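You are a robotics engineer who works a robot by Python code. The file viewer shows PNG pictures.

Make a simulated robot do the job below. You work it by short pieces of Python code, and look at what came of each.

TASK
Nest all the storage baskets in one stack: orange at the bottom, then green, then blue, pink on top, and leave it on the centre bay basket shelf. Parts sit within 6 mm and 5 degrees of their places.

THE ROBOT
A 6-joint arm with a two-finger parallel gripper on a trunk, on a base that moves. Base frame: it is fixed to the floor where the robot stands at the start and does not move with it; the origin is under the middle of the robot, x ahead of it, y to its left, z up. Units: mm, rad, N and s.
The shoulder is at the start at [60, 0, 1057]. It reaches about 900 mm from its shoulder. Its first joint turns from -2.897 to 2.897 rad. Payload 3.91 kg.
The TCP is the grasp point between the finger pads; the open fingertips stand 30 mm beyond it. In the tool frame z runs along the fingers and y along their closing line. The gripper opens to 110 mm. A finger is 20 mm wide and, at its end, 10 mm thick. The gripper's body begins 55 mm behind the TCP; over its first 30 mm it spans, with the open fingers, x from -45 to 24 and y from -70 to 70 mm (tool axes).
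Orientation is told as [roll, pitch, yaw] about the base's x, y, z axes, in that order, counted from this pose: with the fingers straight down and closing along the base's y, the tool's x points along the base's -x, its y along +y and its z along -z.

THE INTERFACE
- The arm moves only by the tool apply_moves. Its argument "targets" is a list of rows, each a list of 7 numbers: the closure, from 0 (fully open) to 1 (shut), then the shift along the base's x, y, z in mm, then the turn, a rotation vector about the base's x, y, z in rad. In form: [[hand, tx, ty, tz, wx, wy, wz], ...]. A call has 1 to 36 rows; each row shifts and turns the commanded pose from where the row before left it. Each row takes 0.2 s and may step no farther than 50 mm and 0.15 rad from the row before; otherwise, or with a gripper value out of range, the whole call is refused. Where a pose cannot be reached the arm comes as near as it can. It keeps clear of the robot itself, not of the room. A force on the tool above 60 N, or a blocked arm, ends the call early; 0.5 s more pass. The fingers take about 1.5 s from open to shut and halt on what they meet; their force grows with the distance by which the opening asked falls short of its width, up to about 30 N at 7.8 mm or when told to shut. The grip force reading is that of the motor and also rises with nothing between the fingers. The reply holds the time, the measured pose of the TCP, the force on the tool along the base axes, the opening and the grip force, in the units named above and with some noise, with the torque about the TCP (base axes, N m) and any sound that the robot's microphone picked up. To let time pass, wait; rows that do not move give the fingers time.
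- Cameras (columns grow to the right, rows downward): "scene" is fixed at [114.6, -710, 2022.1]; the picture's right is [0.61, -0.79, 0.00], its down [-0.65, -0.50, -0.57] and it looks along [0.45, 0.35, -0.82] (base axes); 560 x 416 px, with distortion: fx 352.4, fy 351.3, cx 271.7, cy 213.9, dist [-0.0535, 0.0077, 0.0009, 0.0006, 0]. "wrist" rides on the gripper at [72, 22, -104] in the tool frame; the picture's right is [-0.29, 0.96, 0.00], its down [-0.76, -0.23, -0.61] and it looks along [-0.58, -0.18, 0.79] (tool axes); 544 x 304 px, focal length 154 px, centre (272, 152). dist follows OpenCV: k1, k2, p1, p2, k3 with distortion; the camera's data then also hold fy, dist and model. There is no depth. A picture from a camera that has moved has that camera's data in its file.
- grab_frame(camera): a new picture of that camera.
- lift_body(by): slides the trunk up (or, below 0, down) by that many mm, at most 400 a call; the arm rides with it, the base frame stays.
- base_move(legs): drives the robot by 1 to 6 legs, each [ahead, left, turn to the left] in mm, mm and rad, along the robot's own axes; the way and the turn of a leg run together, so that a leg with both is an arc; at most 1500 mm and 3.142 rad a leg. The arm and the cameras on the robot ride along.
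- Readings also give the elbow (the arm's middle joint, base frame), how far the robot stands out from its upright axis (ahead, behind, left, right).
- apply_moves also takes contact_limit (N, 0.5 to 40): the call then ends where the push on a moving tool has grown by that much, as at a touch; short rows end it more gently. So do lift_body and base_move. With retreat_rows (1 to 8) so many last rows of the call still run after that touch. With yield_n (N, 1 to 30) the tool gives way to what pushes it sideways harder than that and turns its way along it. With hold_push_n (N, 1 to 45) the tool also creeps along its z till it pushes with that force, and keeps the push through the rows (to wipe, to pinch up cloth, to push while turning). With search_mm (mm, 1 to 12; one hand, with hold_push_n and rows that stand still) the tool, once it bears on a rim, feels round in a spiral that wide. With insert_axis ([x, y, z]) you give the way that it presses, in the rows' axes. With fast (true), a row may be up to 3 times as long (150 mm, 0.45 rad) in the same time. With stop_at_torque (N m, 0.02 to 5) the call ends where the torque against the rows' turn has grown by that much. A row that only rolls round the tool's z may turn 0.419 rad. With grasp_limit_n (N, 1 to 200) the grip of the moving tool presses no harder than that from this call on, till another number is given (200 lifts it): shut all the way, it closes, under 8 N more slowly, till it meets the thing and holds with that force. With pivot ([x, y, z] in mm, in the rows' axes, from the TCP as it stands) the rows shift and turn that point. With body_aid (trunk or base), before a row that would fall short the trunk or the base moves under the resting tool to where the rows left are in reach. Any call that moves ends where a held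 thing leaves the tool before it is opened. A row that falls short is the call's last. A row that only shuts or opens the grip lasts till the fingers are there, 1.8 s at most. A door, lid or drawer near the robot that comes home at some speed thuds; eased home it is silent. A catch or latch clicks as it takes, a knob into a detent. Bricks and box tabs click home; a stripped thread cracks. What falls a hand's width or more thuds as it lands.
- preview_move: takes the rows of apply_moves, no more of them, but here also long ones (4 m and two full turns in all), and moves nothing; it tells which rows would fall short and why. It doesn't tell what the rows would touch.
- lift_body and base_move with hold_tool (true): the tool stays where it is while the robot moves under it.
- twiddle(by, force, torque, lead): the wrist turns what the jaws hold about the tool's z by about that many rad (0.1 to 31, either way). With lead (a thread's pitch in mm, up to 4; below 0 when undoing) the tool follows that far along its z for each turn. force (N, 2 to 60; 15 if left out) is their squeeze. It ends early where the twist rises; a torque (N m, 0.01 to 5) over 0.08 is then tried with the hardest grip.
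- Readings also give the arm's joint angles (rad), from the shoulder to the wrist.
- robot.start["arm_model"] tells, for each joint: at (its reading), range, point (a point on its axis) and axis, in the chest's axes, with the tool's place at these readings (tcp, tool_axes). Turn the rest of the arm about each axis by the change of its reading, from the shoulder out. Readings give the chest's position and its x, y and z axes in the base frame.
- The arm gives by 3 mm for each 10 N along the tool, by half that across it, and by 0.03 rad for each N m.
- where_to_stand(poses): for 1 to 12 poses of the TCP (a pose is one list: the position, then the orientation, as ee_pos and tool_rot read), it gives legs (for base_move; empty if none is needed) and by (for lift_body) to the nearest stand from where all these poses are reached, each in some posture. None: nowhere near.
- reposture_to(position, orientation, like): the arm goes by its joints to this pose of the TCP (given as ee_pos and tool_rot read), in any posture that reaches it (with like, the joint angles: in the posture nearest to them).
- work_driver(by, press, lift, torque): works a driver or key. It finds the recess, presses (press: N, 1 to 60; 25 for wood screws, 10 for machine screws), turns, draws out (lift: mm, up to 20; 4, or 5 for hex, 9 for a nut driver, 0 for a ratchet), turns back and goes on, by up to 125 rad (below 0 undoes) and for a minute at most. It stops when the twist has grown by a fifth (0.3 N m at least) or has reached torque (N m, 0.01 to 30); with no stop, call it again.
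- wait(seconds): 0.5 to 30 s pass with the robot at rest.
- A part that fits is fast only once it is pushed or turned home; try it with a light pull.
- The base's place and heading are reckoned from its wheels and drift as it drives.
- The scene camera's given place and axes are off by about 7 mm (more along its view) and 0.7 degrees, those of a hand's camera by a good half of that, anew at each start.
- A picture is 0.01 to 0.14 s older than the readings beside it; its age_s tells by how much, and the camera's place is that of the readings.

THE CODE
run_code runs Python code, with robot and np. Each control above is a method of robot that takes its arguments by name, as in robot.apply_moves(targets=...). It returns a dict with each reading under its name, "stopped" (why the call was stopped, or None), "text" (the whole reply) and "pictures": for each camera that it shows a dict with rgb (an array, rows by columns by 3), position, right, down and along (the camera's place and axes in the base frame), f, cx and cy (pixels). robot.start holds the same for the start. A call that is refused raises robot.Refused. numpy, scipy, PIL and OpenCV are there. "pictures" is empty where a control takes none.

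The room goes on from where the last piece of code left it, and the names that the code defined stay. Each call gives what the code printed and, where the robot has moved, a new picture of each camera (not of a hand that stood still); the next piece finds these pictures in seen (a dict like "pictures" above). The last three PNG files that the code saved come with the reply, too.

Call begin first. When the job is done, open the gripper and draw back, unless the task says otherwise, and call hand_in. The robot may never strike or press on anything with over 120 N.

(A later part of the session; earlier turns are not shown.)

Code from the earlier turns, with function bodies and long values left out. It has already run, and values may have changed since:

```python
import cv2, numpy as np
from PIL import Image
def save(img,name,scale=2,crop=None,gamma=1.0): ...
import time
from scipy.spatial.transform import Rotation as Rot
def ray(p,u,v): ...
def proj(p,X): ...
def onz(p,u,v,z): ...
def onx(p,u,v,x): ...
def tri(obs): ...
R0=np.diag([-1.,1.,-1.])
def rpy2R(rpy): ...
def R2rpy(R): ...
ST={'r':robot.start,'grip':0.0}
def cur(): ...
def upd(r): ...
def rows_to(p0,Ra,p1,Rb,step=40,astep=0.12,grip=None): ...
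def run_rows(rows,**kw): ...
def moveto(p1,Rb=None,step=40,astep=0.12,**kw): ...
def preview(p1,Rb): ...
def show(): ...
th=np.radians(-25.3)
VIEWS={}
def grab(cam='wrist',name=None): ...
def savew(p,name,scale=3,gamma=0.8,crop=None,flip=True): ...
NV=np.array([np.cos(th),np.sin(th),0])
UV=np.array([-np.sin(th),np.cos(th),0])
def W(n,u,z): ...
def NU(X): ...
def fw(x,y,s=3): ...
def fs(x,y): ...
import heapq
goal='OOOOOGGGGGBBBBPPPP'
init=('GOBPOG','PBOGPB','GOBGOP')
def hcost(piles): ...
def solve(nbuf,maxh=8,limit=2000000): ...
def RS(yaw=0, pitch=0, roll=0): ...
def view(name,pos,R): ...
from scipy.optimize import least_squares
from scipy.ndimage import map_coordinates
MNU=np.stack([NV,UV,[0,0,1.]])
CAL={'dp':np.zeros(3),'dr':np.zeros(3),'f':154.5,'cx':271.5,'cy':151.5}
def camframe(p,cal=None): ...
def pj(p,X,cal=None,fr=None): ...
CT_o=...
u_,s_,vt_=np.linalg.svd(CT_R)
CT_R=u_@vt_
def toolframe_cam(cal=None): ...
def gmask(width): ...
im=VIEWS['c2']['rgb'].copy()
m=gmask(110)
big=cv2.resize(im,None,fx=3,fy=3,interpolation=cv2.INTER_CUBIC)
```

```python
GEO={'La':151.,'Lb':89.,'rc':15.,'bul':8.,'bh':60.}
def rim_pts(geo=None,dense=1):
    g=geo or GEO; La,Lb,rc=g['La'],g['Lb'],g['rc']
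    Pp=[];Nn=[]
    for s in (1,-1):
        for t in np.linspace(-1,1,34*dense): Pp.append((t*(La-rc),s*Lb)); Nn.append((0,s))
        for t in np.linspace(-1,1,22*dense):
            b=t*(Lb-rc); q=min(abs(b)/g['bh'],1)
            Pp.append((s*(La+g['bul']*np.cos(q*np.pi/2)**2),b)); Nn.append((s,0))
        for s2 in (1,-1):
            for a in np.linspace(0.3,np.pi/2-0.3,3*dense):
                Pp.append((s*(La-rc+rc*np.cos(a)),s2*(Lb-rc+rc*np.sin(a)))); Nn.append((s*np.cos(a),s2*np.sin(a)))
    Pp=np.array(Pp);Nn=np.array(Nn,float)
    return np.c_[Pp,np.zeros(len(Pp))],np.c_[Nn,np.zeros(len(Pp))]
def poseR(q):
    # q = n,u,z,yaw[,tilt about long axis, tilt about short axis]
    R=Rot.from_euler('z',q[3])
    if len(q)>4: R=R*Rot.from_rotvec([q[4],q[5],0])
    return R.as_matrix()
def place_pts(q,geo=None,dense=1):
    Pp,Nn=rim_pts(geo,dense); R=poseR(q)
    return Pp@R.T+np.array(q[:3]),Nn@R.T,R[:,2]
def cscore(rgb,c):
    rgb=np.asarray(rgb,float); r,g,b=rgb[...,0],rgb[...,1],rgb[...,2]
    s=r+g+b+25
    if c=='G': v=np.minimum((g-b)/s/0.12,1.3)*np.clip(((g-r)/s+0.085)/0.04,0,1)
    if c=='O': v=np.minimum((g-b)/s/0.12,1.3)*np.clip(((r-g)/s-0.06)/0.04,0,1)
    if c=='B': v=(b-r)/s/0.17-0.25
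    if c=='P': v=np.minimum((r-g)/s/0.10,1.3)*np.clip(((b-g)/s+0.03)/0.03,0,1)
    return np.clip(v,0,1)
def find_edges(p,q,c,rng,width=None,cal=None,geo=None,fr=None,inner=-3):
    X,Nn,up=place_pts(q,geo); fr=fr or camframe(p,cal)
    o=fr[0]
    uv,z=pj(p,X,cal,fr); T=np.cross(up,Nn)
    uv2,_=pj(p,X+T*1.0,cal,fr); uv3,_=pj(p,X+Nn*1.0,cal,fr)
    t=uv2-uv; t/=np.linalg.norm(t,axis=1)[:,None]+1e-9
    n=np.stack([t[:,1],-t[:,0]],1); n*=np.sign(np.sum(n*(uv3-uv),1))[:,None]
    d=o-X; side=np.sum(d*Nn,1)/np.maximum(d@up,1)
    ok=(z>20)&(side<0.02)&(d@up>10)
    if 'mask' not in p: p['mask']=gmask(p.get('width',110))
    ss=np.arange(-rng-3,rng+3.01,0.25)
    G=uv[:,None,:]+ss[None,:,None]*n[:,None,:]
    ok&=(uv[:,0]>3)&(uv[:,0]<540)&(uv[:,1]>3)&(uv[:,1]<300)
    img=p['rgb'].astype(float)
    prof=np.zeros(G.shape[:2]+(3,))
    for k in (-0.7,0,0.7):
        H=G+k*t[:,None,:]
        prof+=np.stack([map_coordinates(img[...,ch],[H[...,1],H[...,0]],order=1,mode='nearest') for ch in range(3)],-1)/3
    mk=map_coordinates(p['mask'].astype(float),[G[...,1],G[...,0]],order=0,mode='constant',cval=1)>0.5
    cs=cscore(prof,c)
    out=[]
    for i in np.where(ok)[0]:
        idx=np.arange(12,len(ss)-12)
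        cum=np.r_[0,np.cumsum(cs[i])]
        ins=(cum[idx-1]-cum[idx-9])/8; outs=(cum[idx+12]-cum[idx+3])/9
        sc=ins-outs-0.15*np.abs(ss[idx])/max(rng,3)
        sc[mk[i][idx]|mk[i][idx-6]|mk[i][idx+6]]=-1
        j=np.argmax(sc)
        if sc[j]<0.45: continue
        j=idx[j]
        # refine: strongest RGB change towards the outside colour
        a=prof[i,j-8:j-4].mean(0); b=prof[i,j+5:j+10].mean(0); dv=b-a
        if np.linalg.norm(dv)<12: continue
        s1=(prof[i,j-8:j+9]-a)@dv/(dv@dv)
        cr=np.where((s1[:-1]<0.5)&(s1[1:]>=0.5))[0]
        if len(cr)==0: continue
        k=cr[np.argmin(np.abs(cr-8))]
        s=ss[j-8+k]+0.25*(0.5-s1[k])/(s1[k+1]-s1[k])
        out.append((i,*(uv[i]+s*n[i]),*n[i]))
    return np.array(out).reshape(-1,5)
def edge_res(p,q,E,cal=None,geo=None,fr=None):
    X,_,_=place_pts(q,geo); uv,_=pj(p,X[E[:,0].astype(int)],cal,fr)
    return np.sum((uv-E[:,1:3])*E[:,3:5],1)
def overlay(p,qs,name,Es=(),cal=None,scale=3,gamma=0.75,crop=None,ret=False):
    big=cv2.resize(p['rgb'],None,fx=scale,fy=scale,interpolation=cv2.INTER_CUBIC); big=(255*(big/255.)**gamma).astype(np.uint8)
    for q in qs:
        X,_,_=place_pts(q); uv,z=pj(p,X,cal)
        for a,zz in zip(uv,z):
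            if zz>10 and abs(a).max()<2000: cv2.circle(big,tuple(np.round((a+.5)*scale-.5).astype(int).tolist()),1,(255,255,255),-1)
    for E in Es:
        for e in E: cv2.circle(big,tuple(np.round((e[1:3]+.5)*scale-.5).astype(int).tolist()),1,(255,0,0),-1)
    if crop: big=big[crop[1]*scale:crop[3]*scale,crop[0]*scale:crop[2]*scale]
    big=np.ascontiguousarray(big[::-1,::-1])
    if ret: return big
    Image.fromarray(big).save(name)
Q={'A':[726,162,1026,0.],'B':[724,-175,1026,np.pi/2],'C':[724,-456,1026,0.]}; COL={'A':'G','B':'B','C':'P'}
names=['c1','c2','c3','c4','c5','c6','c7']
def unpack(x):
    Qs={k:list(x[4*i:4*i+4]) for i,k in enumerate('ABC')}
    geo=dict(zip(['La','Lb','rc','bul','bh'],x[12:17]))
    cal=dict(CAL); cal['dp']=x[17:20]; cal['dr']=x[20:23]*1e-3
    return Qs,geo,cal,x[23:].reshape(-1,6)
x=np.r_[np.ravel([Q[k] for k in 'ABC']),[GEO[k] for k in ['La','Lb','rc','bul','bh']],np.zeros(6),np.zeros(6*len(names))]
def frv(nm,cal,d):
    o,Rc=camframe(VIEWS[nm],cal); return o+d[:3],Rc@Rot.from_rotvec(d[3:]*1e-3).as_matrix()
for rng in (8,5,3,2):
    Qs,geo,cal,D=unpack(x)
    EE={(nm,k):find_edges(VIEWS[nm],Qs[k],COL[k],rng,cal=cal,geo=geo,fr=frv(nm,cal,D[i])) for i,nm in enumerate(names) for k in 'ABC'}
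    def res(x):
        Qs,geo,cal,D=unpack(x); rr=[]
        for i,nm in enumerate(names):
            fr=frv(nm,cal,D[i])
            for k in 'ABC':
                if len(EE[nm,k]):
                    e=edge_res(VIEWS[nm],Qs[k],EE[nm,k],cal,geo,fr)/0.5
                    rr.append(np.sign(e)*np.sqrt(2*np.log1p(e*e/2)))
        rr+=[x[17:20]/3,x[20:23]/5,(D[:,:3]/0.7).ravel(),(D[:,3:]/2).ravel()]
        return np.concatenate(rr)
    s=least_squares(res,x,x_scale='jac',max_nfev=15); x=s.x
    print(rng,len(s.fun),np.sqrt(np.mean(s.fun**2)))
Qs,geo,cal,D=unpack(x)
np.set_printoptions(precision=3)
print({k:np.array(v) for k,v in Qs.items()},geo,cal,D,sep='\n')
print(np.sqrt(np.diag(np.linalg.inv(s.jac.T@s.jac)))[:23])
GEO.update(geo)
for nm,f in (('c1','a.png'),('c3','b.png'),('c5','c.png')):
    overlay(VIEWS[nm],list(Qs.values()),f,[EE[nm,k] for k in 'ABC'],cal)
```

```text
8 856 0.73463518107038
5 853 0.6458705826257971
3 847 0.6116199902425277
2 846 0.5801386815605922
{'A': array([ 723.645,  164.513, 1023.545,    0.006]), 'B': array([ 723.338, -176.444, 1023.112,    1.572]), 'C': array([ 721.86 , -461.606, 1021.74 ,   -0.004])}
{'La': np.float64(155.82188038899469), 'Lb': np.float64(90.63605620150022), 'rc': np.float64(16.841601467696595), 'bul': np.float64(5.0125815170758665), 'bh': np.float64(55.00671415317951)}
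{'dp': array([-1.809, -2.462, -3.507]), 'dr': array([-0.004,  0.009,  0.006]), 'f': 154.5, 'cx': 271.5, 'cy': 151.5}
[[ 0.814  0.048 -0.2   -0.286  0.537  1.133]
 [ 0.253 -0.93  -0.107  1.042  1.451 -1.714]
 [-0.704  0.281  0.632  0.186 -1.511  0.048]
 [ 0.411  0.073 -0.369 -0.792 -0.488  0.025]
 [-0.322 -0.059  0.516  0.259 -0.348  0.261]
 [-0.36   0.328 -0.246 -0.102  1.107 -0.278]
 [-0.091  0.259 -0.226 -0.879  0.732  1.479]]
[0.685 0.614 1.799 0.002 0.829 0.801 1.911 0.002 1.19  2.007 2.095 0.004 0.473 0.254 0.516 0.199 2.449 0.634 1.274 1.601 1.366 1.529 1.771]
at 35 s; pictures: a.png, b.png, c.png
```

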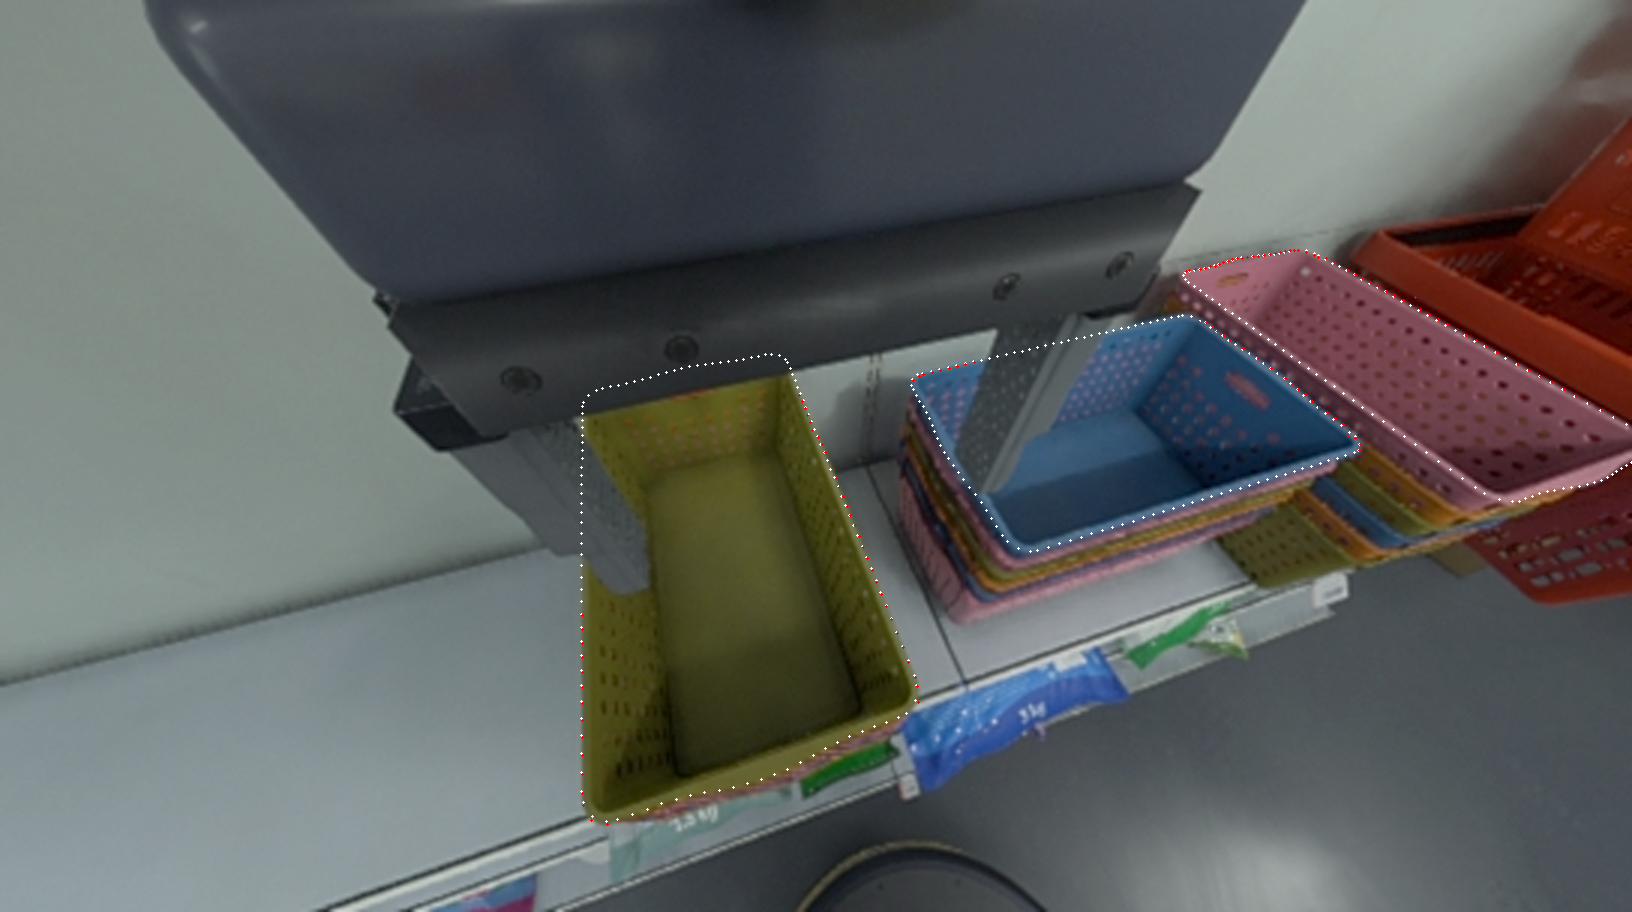

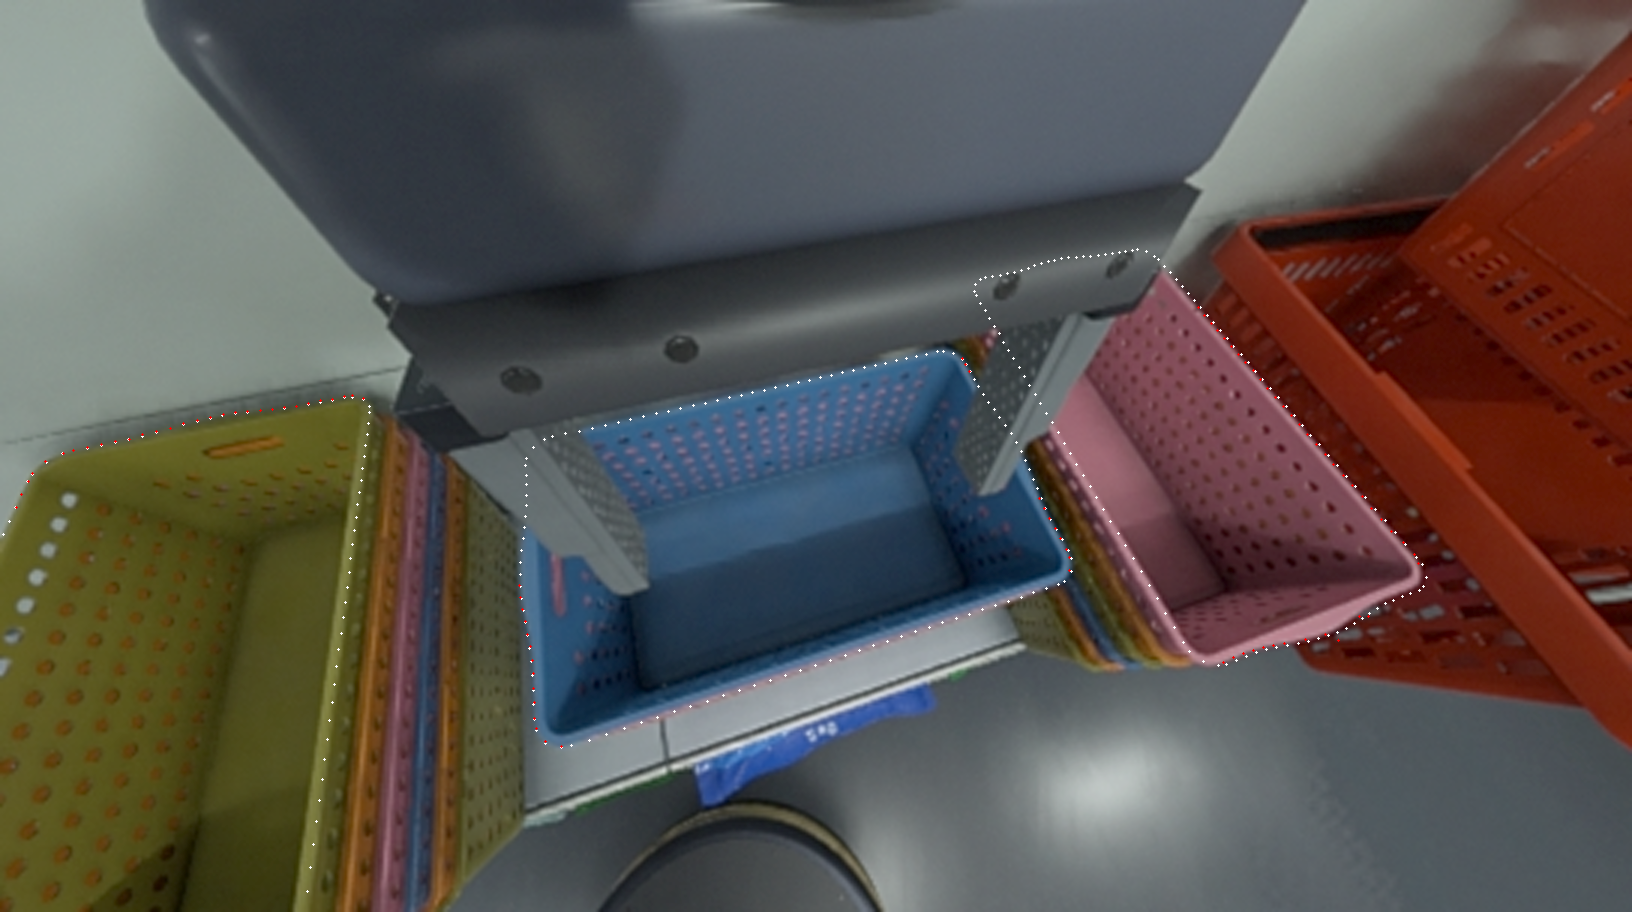

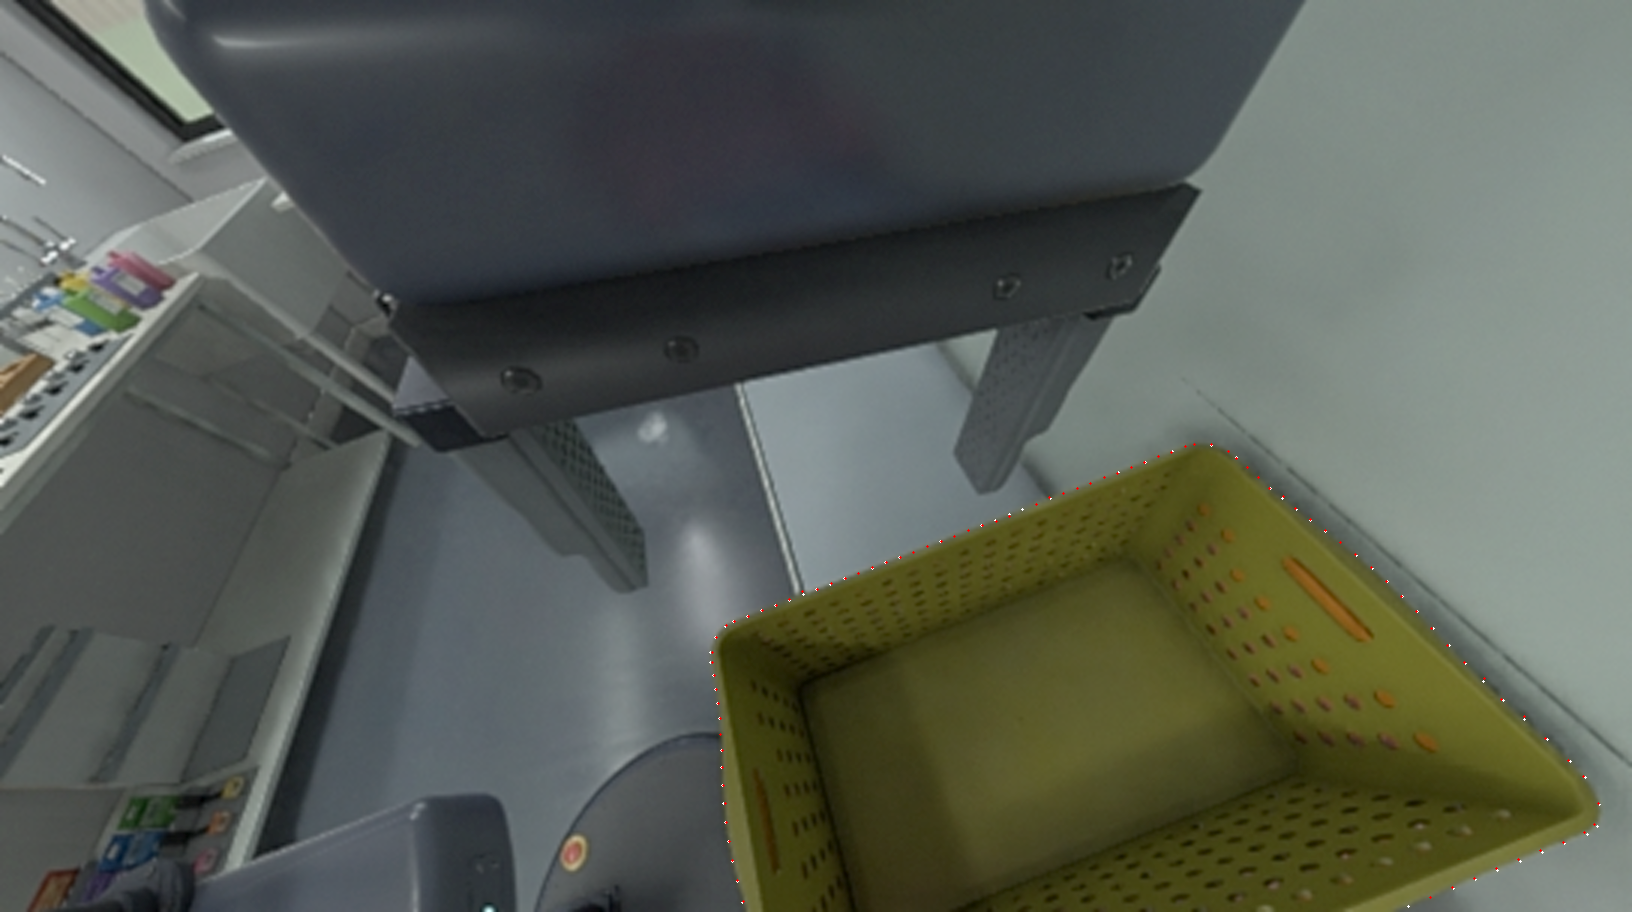

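```python
CAL['dp']=cal['dp'].copy(); CAL['dr']=cal['dr'].copy(); Q={k:np.array(v) for k,v in Qs.items()}
def solve2(reach,init_piles,k0=0,st0='R',maxh=9,limit=400000,cb=0.35,ch=0.8):
    nm='ABCS'
    s0=(k0,init_piles,st0)
    pq=[(hcost(s0[1]),0,s0)]; best={s0:0}; par={s0:None}; cnt=0
    while pq:
        f,ng,s=heapq.heappop(pq); g=-ng
        if g>best[s]+1e-9: continue
        k,piles,st=s
        if k==18:
            path=[]
            while par[s]: s,m=par[s]; path.append(m)
            return g,path[::-1]
        cnt+=1
        if cnt>limit: return None
        succ=[]
        for s2 in reach:
            if s2!=st: succ.append(((k,piles,s2),cb,'go'+s2))
        for i,p in enumerate(piles):
            if not p or nm[i] not in reach[st]: continue
            if i==2 and len(piles[1])>len(p): continue
            for j in range(5):
                if i==j: continue
                q=list(piles); q[i]=p[:-1]; k2=k
                if j==4:
                    if p[-1]!=goal[k]: continue
                    k2=k+1
                else:
                    if len(q[j])>=maxh: continue
                    q[j]+=p[-1]
                    if j==2 and len(q[1])>len(q[2]): continue
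                t='ABCSF'[j]
                for s2 in reach:
                    if t in reach[s2]:
                        succ.append(((k2,tuple(q),s2),1+(ch if s2!=st else 0),f'{p[-1]}:{nm[i]}>{t}'+('' if s2==st else '/go'+s2)))
        for s2,c,m in succ:
            if g+c<best.get(s2,99)-1e-9:
                best[s2]=g+c; par[s2]=(s,m); heapq.heappush(pq,(g+c+hcost(s2[1]),-(g+c),s2))
for reach in ({'R':'ABCF','L':'ABFS'},{'R':'ABCS','L':'ABFS'},{'R':'ABCF','L':'AFS'},{'R':'ABCS','L':'AFS'}):
    t=time.time(); print(reach,solve2(reach,init+('',),limit=60000),round(time.time()-t,1))
```

```text
{'R': 'ABCF', 'L': 'ABFS'} None 2.9
{'R': 'ABCS', 'L': 'ABFS'} None 3.7
{'R': 'ABCF', 'L': 'AFS'} None 2.0
{'R': 'ABCS', 'L': 'AFS'} None 2.6
at 35 s; pictures: none, as the robot has not moved
```

```python
for reach in ({'R':'ABCF','L':'ABFS'},{'R':'ABCS','L':'ABFS'}):
    t=time.time(); print(reach,solve2(reach,init+('',),limit=600000),round(time.time()-t,1))
```

```text
{'R': 'ABCF', 'L': 'ABFS'} (32.05, ['G:A>B', 'O:A>F', 'goL', 'P:A>S', 'B:A>S', 'O:A>F', 'G:B>A', 'B:B>S', 'G:A>S', 'G:A>S', 'P:B>A', 'G:B>S', 'O:B>F', 'goR', 'P:C>A', 'O:C>F', 'B:B>A', 'G:C>B', 'B:C>A', 'O:C>F', 'G:B>F', 'G:C>F', 'goL', 'G:S>F', 'G:S>F', 'G:S>F', 'B:A>F', 'B:A>F', 'B:S>F', 'B:S>F', 'P:A>F', 'P:A>F', 'P:B>F', 'P:S>F']) 6.4
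{'R': 'ABCS', 'L': 'ABFS'} None 61.3
at 35 s; pictures: none, as the robot has not moved
```

```python
LEAN=0.35; DEPTH=15.
def RN(R): return MNU@R          # world rotation -> shelf-frame rotation
def grasp_pose(q,lean=None,depth=None,side=1):
    lean=LEAN if lean is None else lean; depth=DEPTH if depth is None else depth
    Rw=RS(q[3],0,-lean*side); Rs=RN(Rw)
    lip=np.array(q[:3])+poseR(q[:4])@np.array([0,side*(GEO['Lb']-3.3),-1.])
    return lip-(30-depth)*Rs[:,2],Rw
def setgrip(g,n=1,**kw):
    ST['grip']=g
    return run_rows([[g,0,0,0,0,0,0]]*n,**kw)
def snap(name=None):
    r=robot.grab_frame(camera='wrist'); p=r['pictures']['wrist']; p['width']=ST['r']['width']; p['ee']=cur()
    if name: VIEWS[name]=p
    return p
def go(pos,R=None,**kw): return moveto(W(*pos),R,**kw)
def here(): return NU(cur()[0])
gp,gR=grasp_pose(Q['A']); print(gp)
setgrip(0.75)
print(preview(W(*(gp+[0,0,90])),gR))
go(gp+[0,0,90],gR); go(gp+[0,0,30],gR); show(); print(here())
p=snap('g0'); overlay(p,[Q['A']],'a.png')
```

```text
[ 723.135  256.991 1036.635]
every row is in reach
{'time': 39.3, 'ee_pos': [763.2, -75.3, 1065.5], 'tool_rot': [-0.357, 0.002, -0.434], 'force': [-0.6, 0.1, -0.1], 'torque': [0.02, 0.02, -0.03], 'width': 28.0, 'gripper_force': 0.0, 'joint angles': [-0.473, 0.803, 0.0, 1.049, -0.318, 1.463, 0.532], 'robot x, y, heading': [184.1, -8.6, -0.441], 'trunk travel left (down, up)': [-547.0, 43.0]}
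[ 722.176  258.082 1065.5  ]
at 39 s; pictures: scene, wrist, a.png
```

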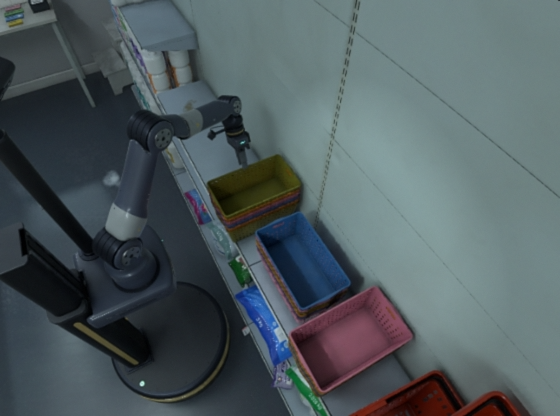

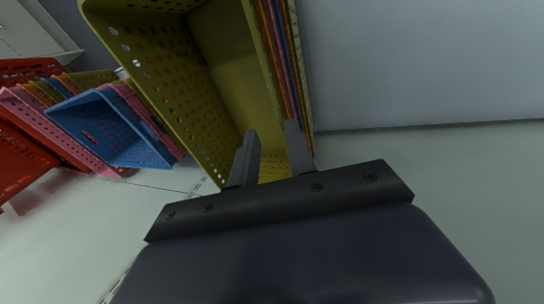

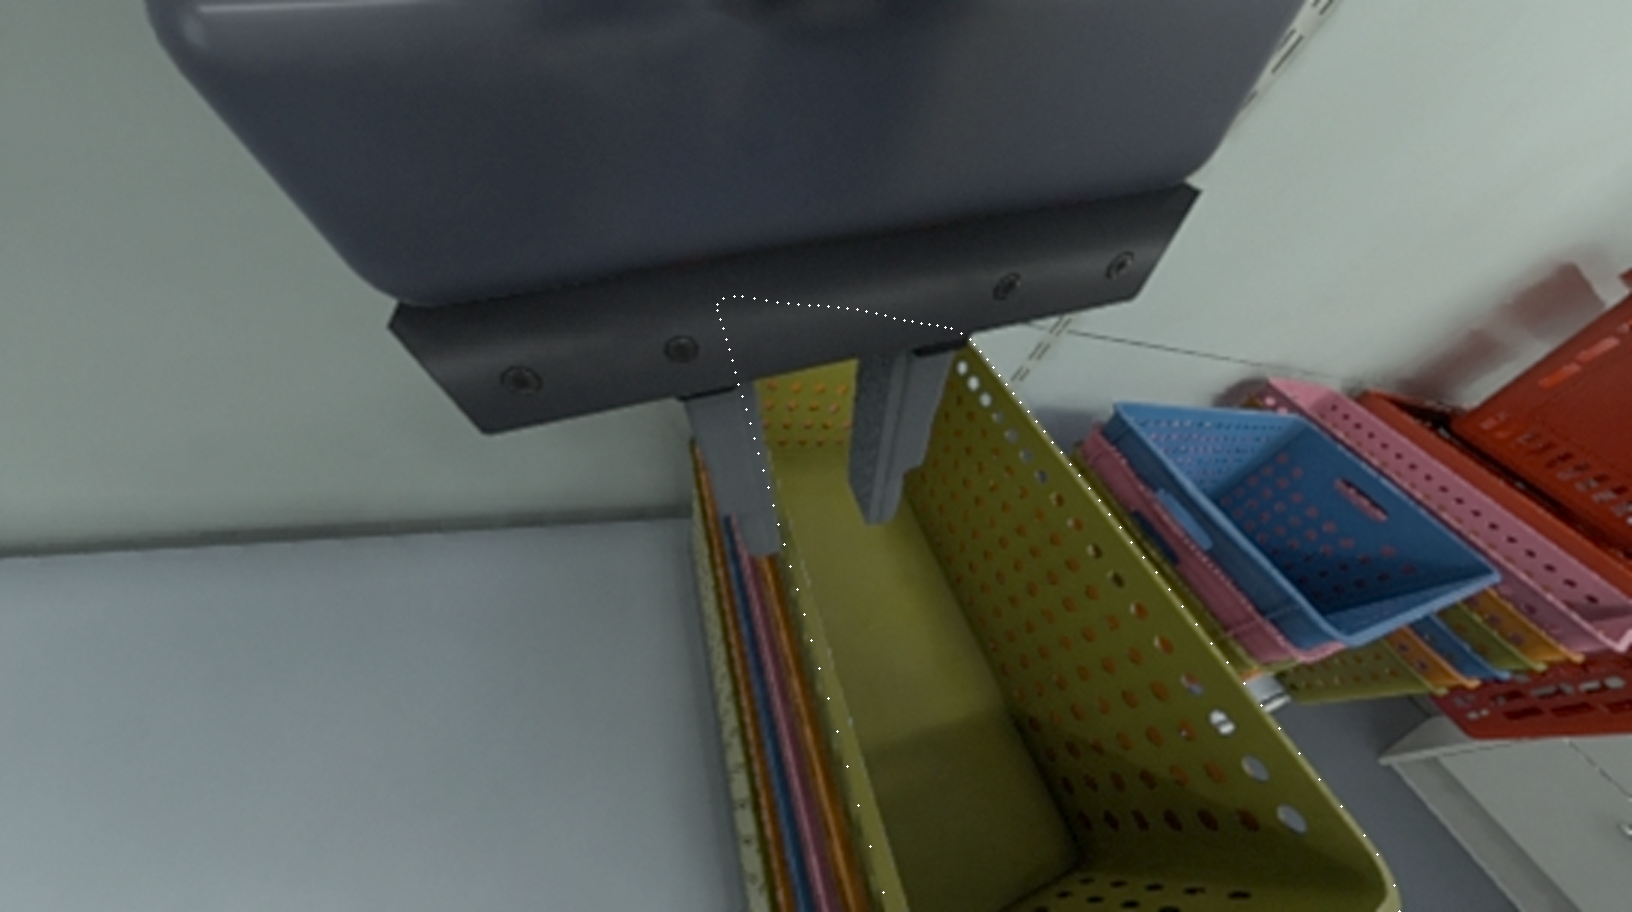

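```python
r=robot.grab_frame(camera='wrist'); print(r.keys())
def meas(n=5):
    Ps=[];Rs=[];Fs=[];Ts=[]
    for i in range(n):
        r=robot.apply_moves(targets=[[ST['grip'],0,0,0,0,0,0]])
        Ps.append(r['ee_pos']);Rs.append(rpy2R(r['tool_rot']));Fs.append(r['force']);Ts.append(r['torque'])
    r=dict(r); r['ee_pos']=np.mean(Ps,0).tolist(); r['tool_rot']=R2rpy(Rot.from_matrix(Rs).mean().as_matrix()).tolist()
    r['force']=np.mean(Fs,0).tolist(); r['torque']=np.mean(Ts,0).tolist()
    ST['r']=r; return np.array(Ps)
t=time.time(); print(NU(meas(6))); print(time.time()-t); show()
go(gp,gR,step=10,contact_limit=3); print(NU(meas(6))); show()
p=snap('g1'); overlay(p,[Q['A']],'a.png'); overlay(p,[],'b.png',scale=8,crop=(200,60,360,200))
```

```text
dict_keys(['stopped', 'text', 'taken', 'pictures'])
[[ 722.076  257.592 1067.2  ]
 [ 722.076  257.592 1067.1  ]
 [ 722.076  257.592 1067.1  ]
 [ 722.076  257.592 1067.1  ]
 [ 722.076  257.592 1067.1  ]
 [ 722.076  257.592 1067.1  ]]
1.9039971828460693
{'time': 41.7, 'ee_pos': [762.9, -75.7, 1067.1166666666668], 'tool_rot': [-0.35700000000000004, 0.0020000000000000018, -0.434], 'force': [0.48333333333333334, -0.11666666666666668, 0.11666666666666665], 'torque': [2.8912057932946783e-19, 0.006666666666666665, -0.0033333333333333327], 'width': 28.0, 'gripper_force': 0.1, 'joint angles': [-0.473, 0.801, 0.0, 1.049, -0.318, 1.464, 0.531], 'robot x, y, heading': [184.1, -8.6, -0.441], 'trunk travel left (down, up)': [-547.0, 43.0]}
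[[ 722.664  255.879 1036.   ]
 [ 722.664  255.879 1036.1  ]
 [ 722.621  255.97  1036.1  ]
 [ 722.621  255.97  1036.1  ]
 [ 722.621  255.97  1036.1  ]
 [ 722.621  255.97  1036.1  ]]
{'time': 45.1, 'ee_pos': [762.6999999999999, -77.43333333333334, 1036.0833333333333], 'tool_rot': [-0.350000000027722, -0.0020001666663331807, -0.4343333332932653], 'force': [0.25000000000000006, -0.18333333333333335, 0.3833333333333333], 'torque': [0.005, 0.003333333333333334, 0.0016666666666666668], 'width': 28.0, 'gripper_force': 0.1, 'joint angles': [-0.468, 0.833, 0.0, 1.091, -0.318, 1.388, 0.55], 'robot x, y, heading': [184.1, -8.6, -0.441], 'trunk travel left (down, up)': [-547.0, 43.0]}
at 45 s; pictures: scene, wrist, a.png, b.png
```

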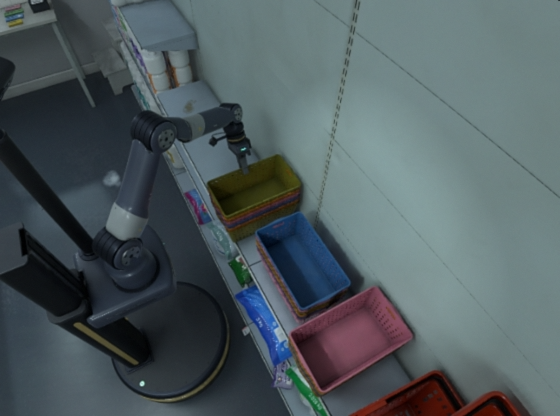

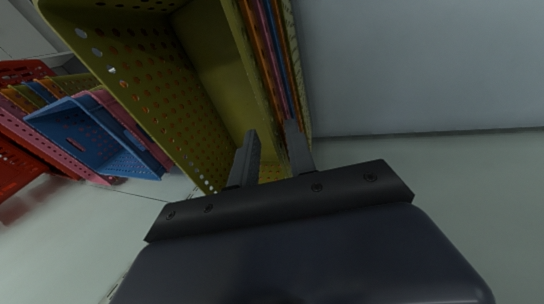

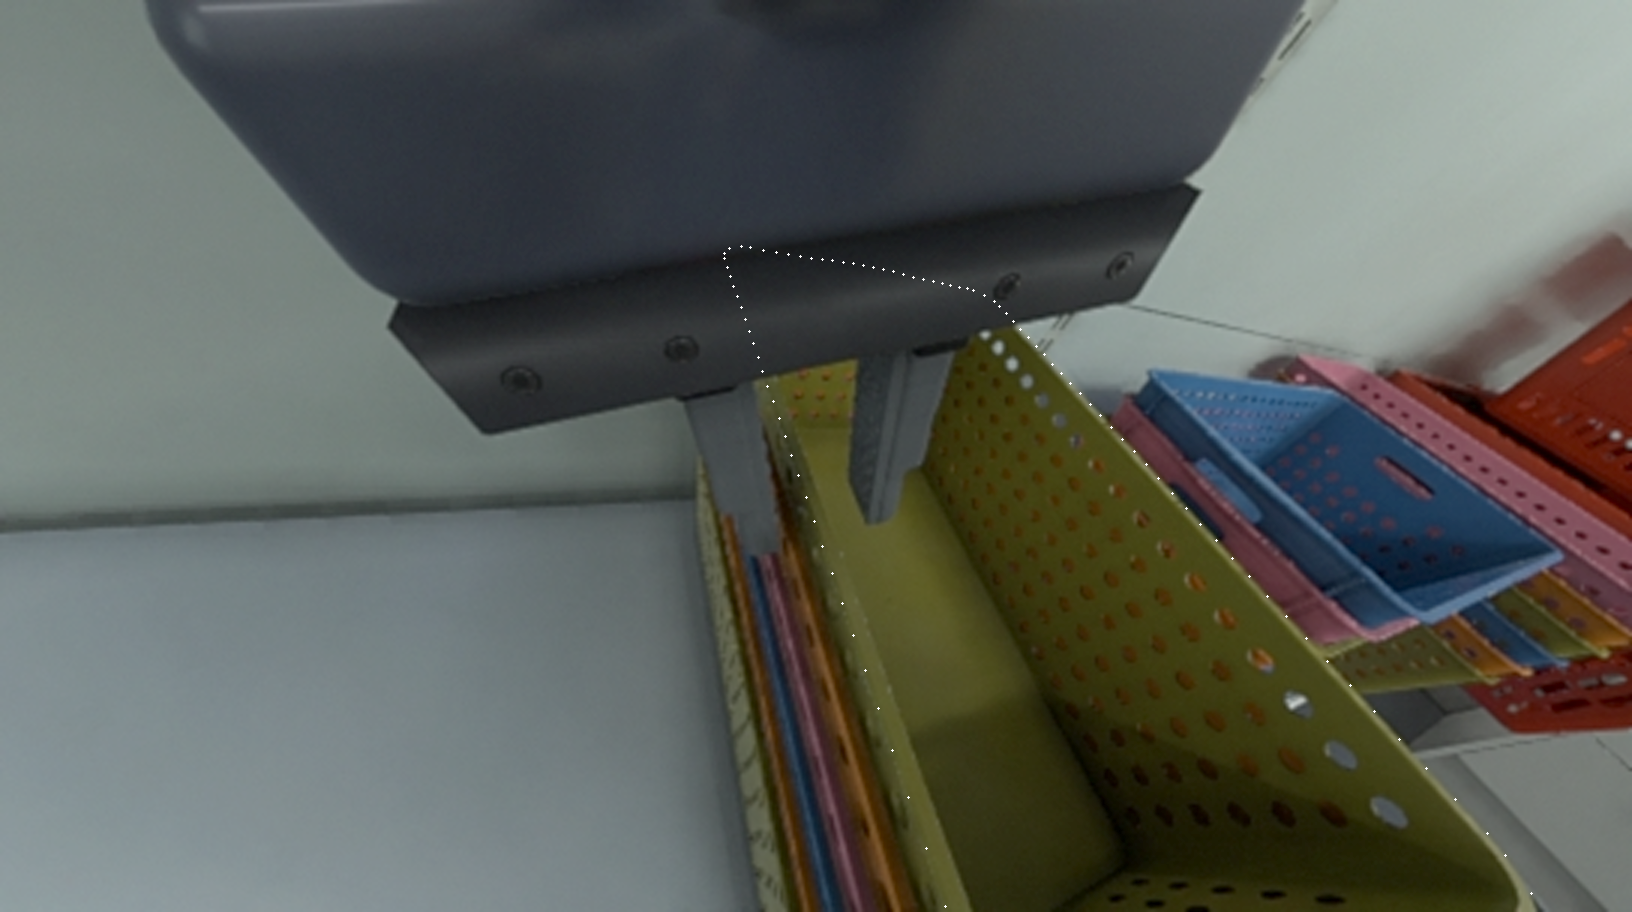

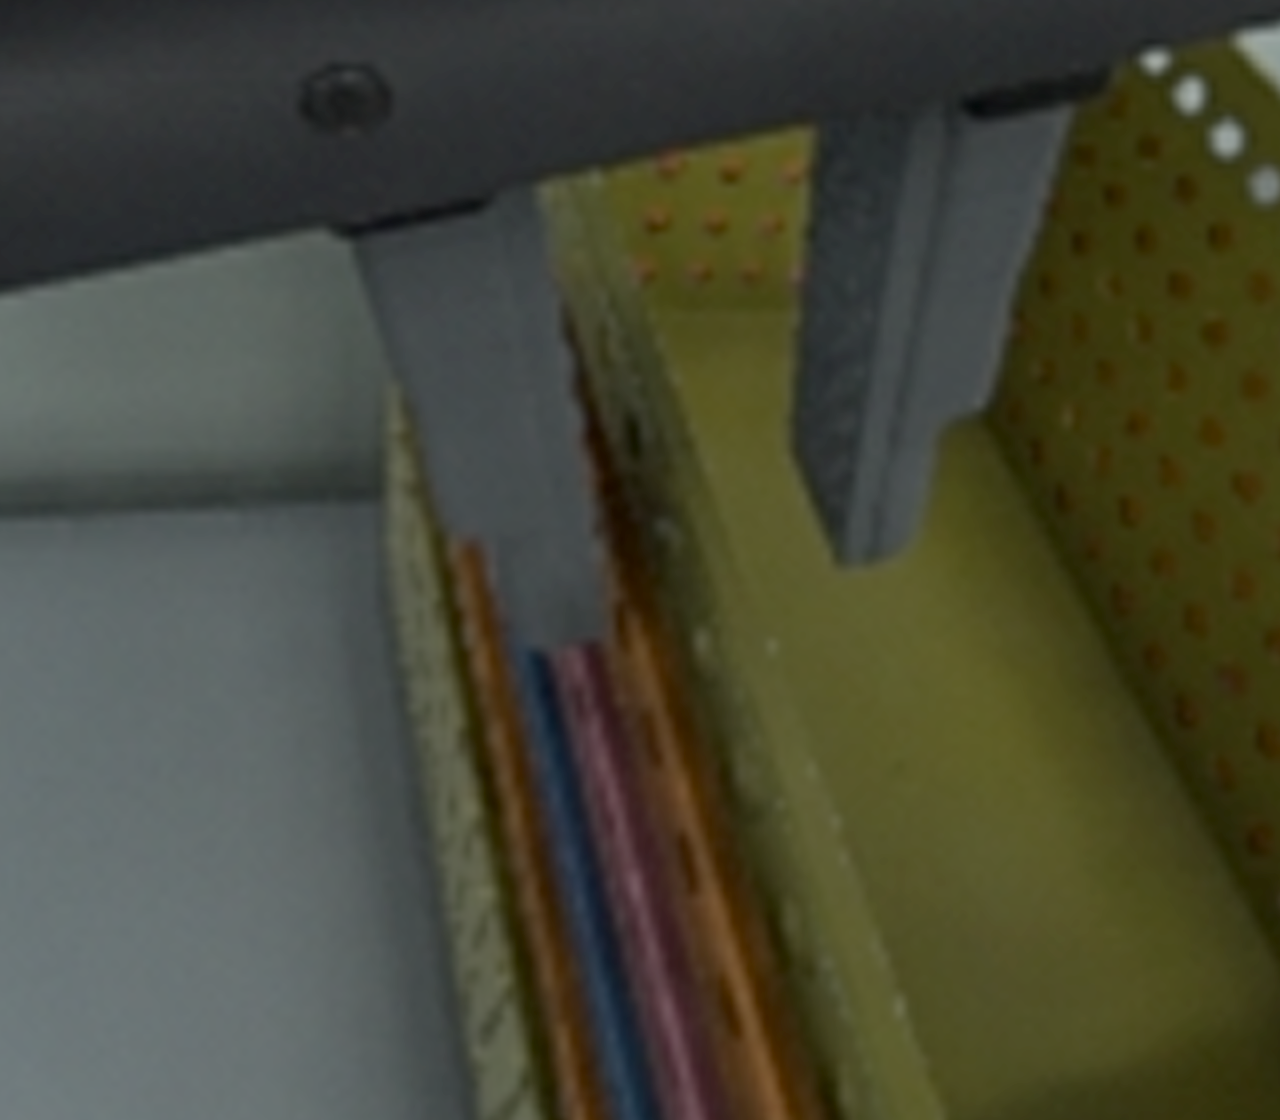

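```python
setgrip(0.88); show()
setgrip(1.0,2); meas(3); show()
p=snap('g2'); overlay(p,[Q['A']],'a.png'); overlay(p,[],'b.png',scale=8,crop=(200,60,360,200))
```

```text
{'time': 45.7, 'ee_pos': [762.1, -75.6, 1036.2], 'tool_rot': [-0.351, 0.0, -0.434], 'force': [-0.2, 0.3, 0.9], 'torque': [0.04, 0.03, 0.01], 'width': 13.0, 'gripper_force': 0.1, 'joint angles': [-0.468, 0.833, 0.0, 1.089, -0.318, 1.391, 0.552], 'robot x, y, heading': [184.0, -8.6, -0.441], 'trunk travel left (down, up)': [-547.0, 43.0]}
{'time': 47.4, 'ee_pos': [764.0, -77.7, 1036.6], 'tool_rot': [-0.35033333337654304, -0.0006666666975307933, -0.433999888888864], 'force': [-0.3, 0.43333333333333335, 0.3], 'torque': [0.07, -0.02666666666666667, 0.0033333333333333335], 'width': 4.8, 'gripper_force': 29.6, 'joint angles': [-0.468, 0.834, 0.0, 1.086, -0.316, 1.393, 0.548], 'robot x, y, heading': [184.1, -8.6, -0.441], 'trunk travel left (down, up)': [-547.0, 43.0]}
at 47 s; pictures: scene, wrist, a.png, b.png
```

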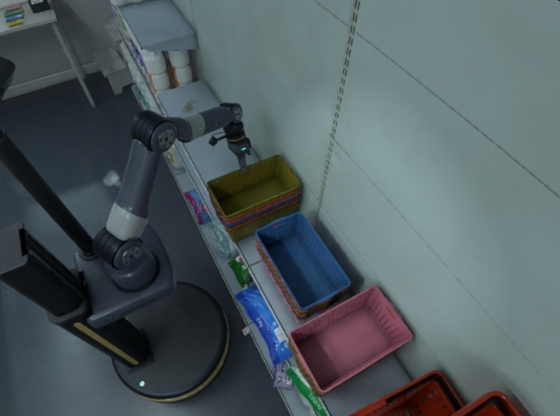

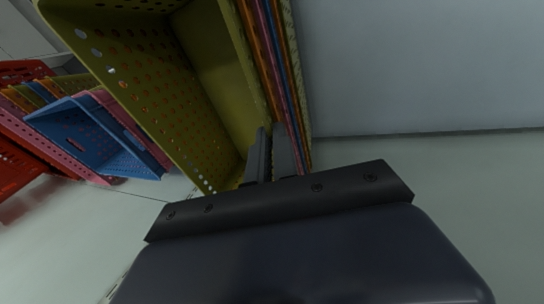

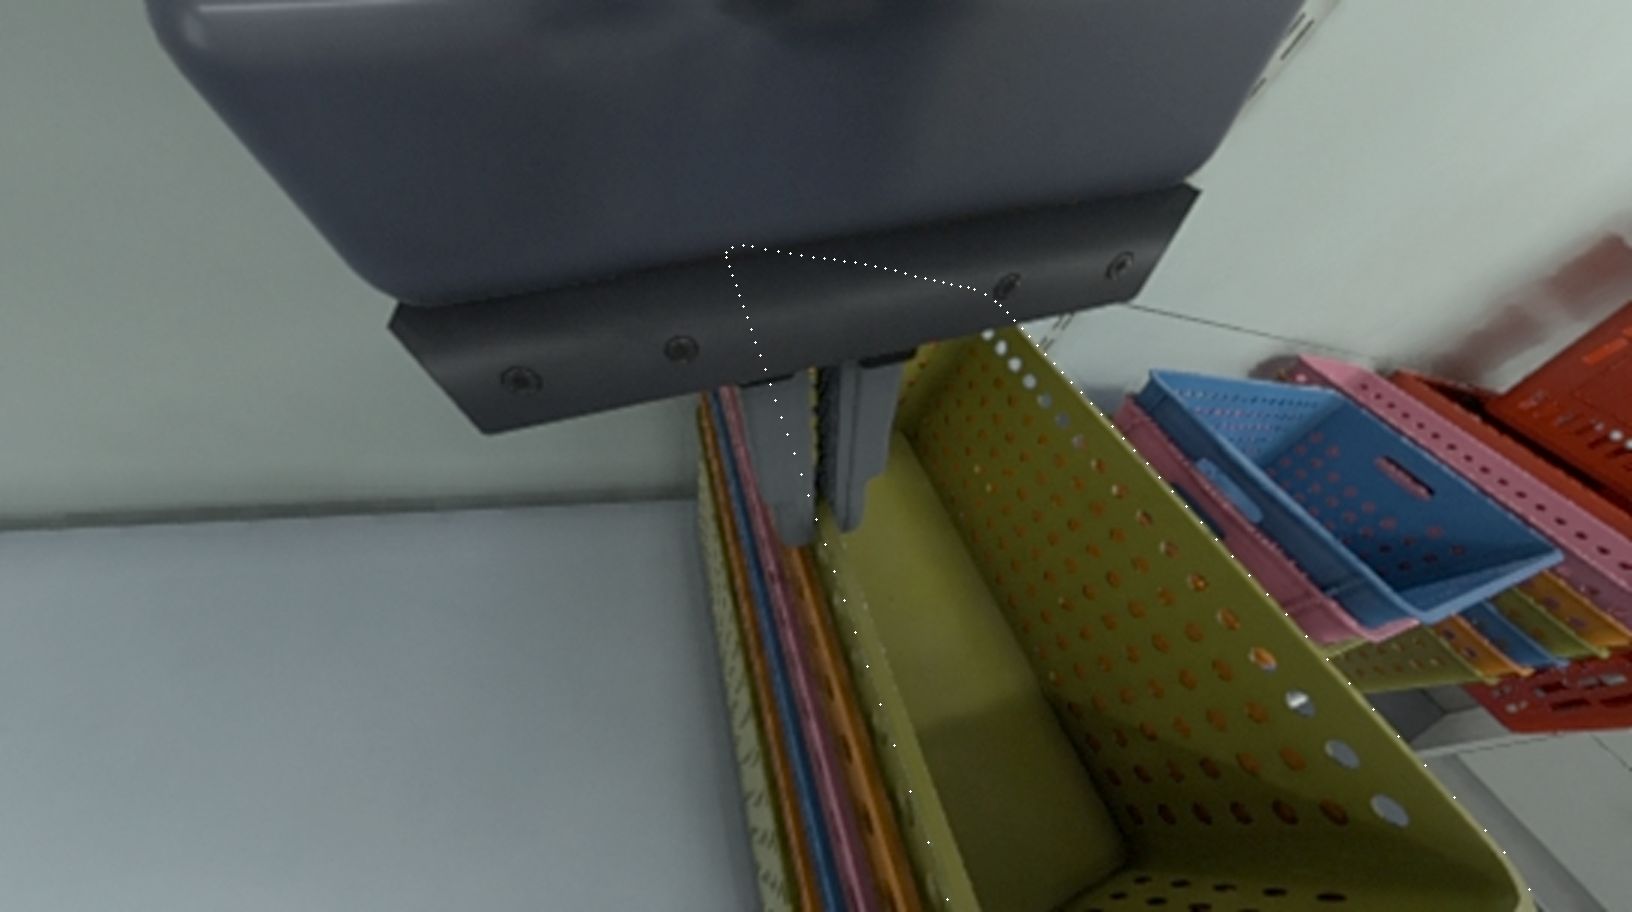

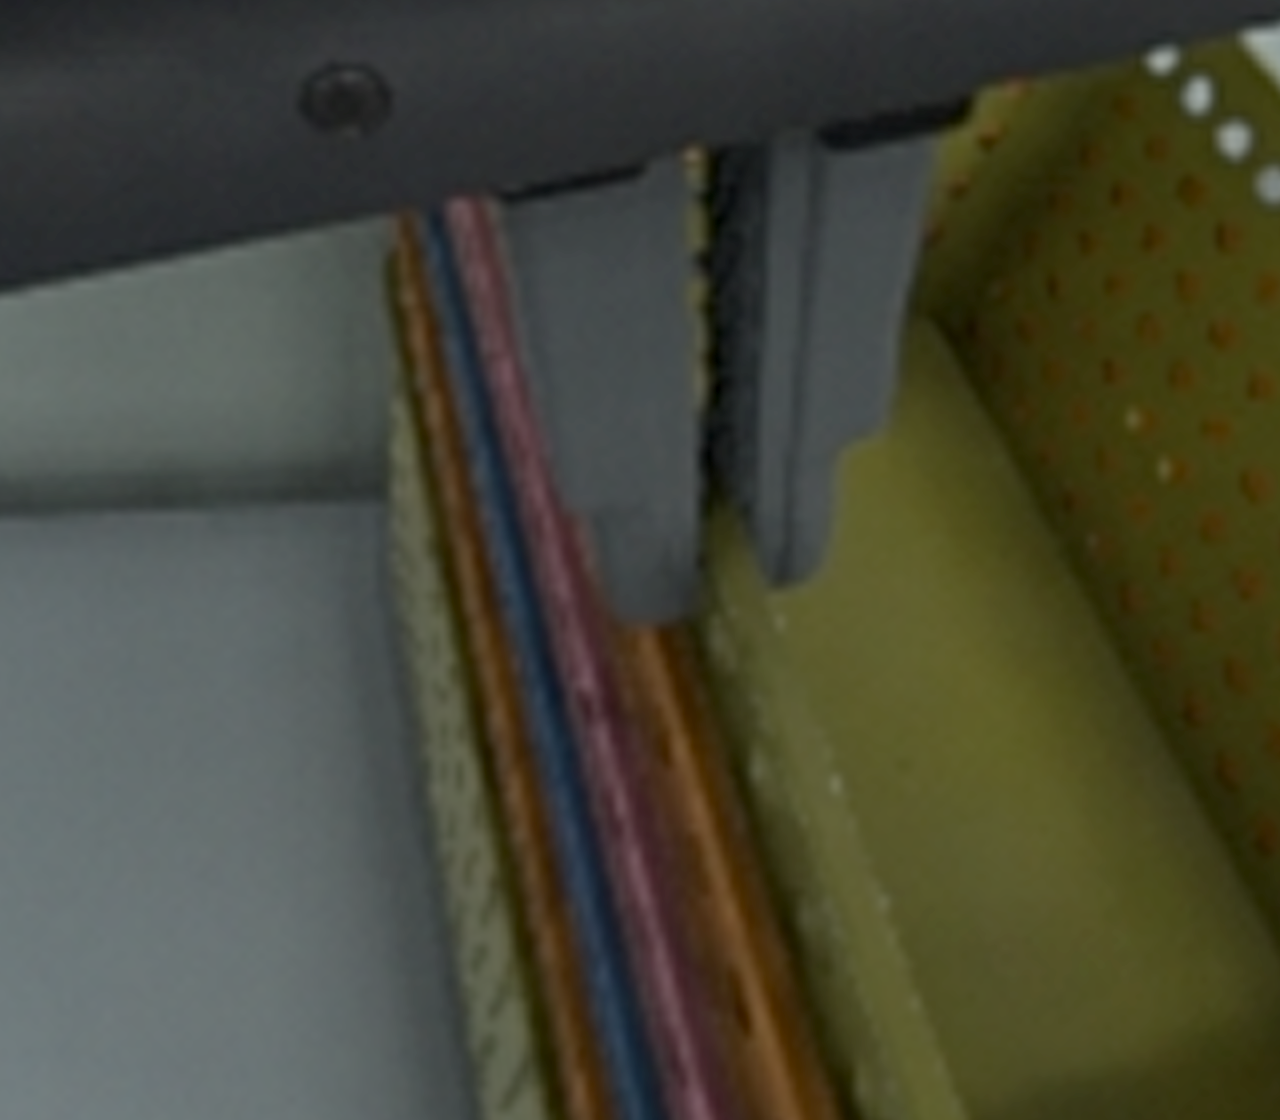

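```python
def rel(dn,du,dz,step=40,**kw):
    d=W(dn,du,dz); n=max(1,int(np.ceil(np.linalg.norm(d)/step)))
    return run_rows([[ST['grip'],*(d/n),0,0,0]]*n,**kw)
def ft(t=0.6):
    r=upd(robot.wait(seconds=t)); return NU(r['force']),NU(r['torque'])
print(ft())
rel(0,0,15,step=4); print(ft(1.0)); show()
p=snap('g3'); overlay(p,[Q['A']+[0,0,15,0]],'a.png'); overlay(p,[],'b.png',scale=8,crop=(200,60,360,200))
```

```text
(array([-0.97 ,  0.648, -0.5  ]), array([ 0.058, -0.006,  0.01 ]))
(array([ 0.39, -0.59, -2.1 ]), array([ 0.085,  0.007, -0.02 ]))
{'time': 50.1, 'ee_pos': [762.9, -78.2, 1052.0], 'tool_rot': [-0.35, -0.001, -0.434], 'force': [0.1, -0.7, -2.1], 'torque': [0.08, -0.03, -0.02], 'width': 4.8, 'gripper_force': 29.8, 'joint angles': [-0.466, 0.815, 0.0, 1.072, -0.312, 1.422, 0.538], 'robot x, y, heading': [184.0, -8.6, -0.441], 'trunk travel left (down, up)': [-547.0, 43.0]}
at 50 s; pictures: scene, wrist, a.png, b.png
```

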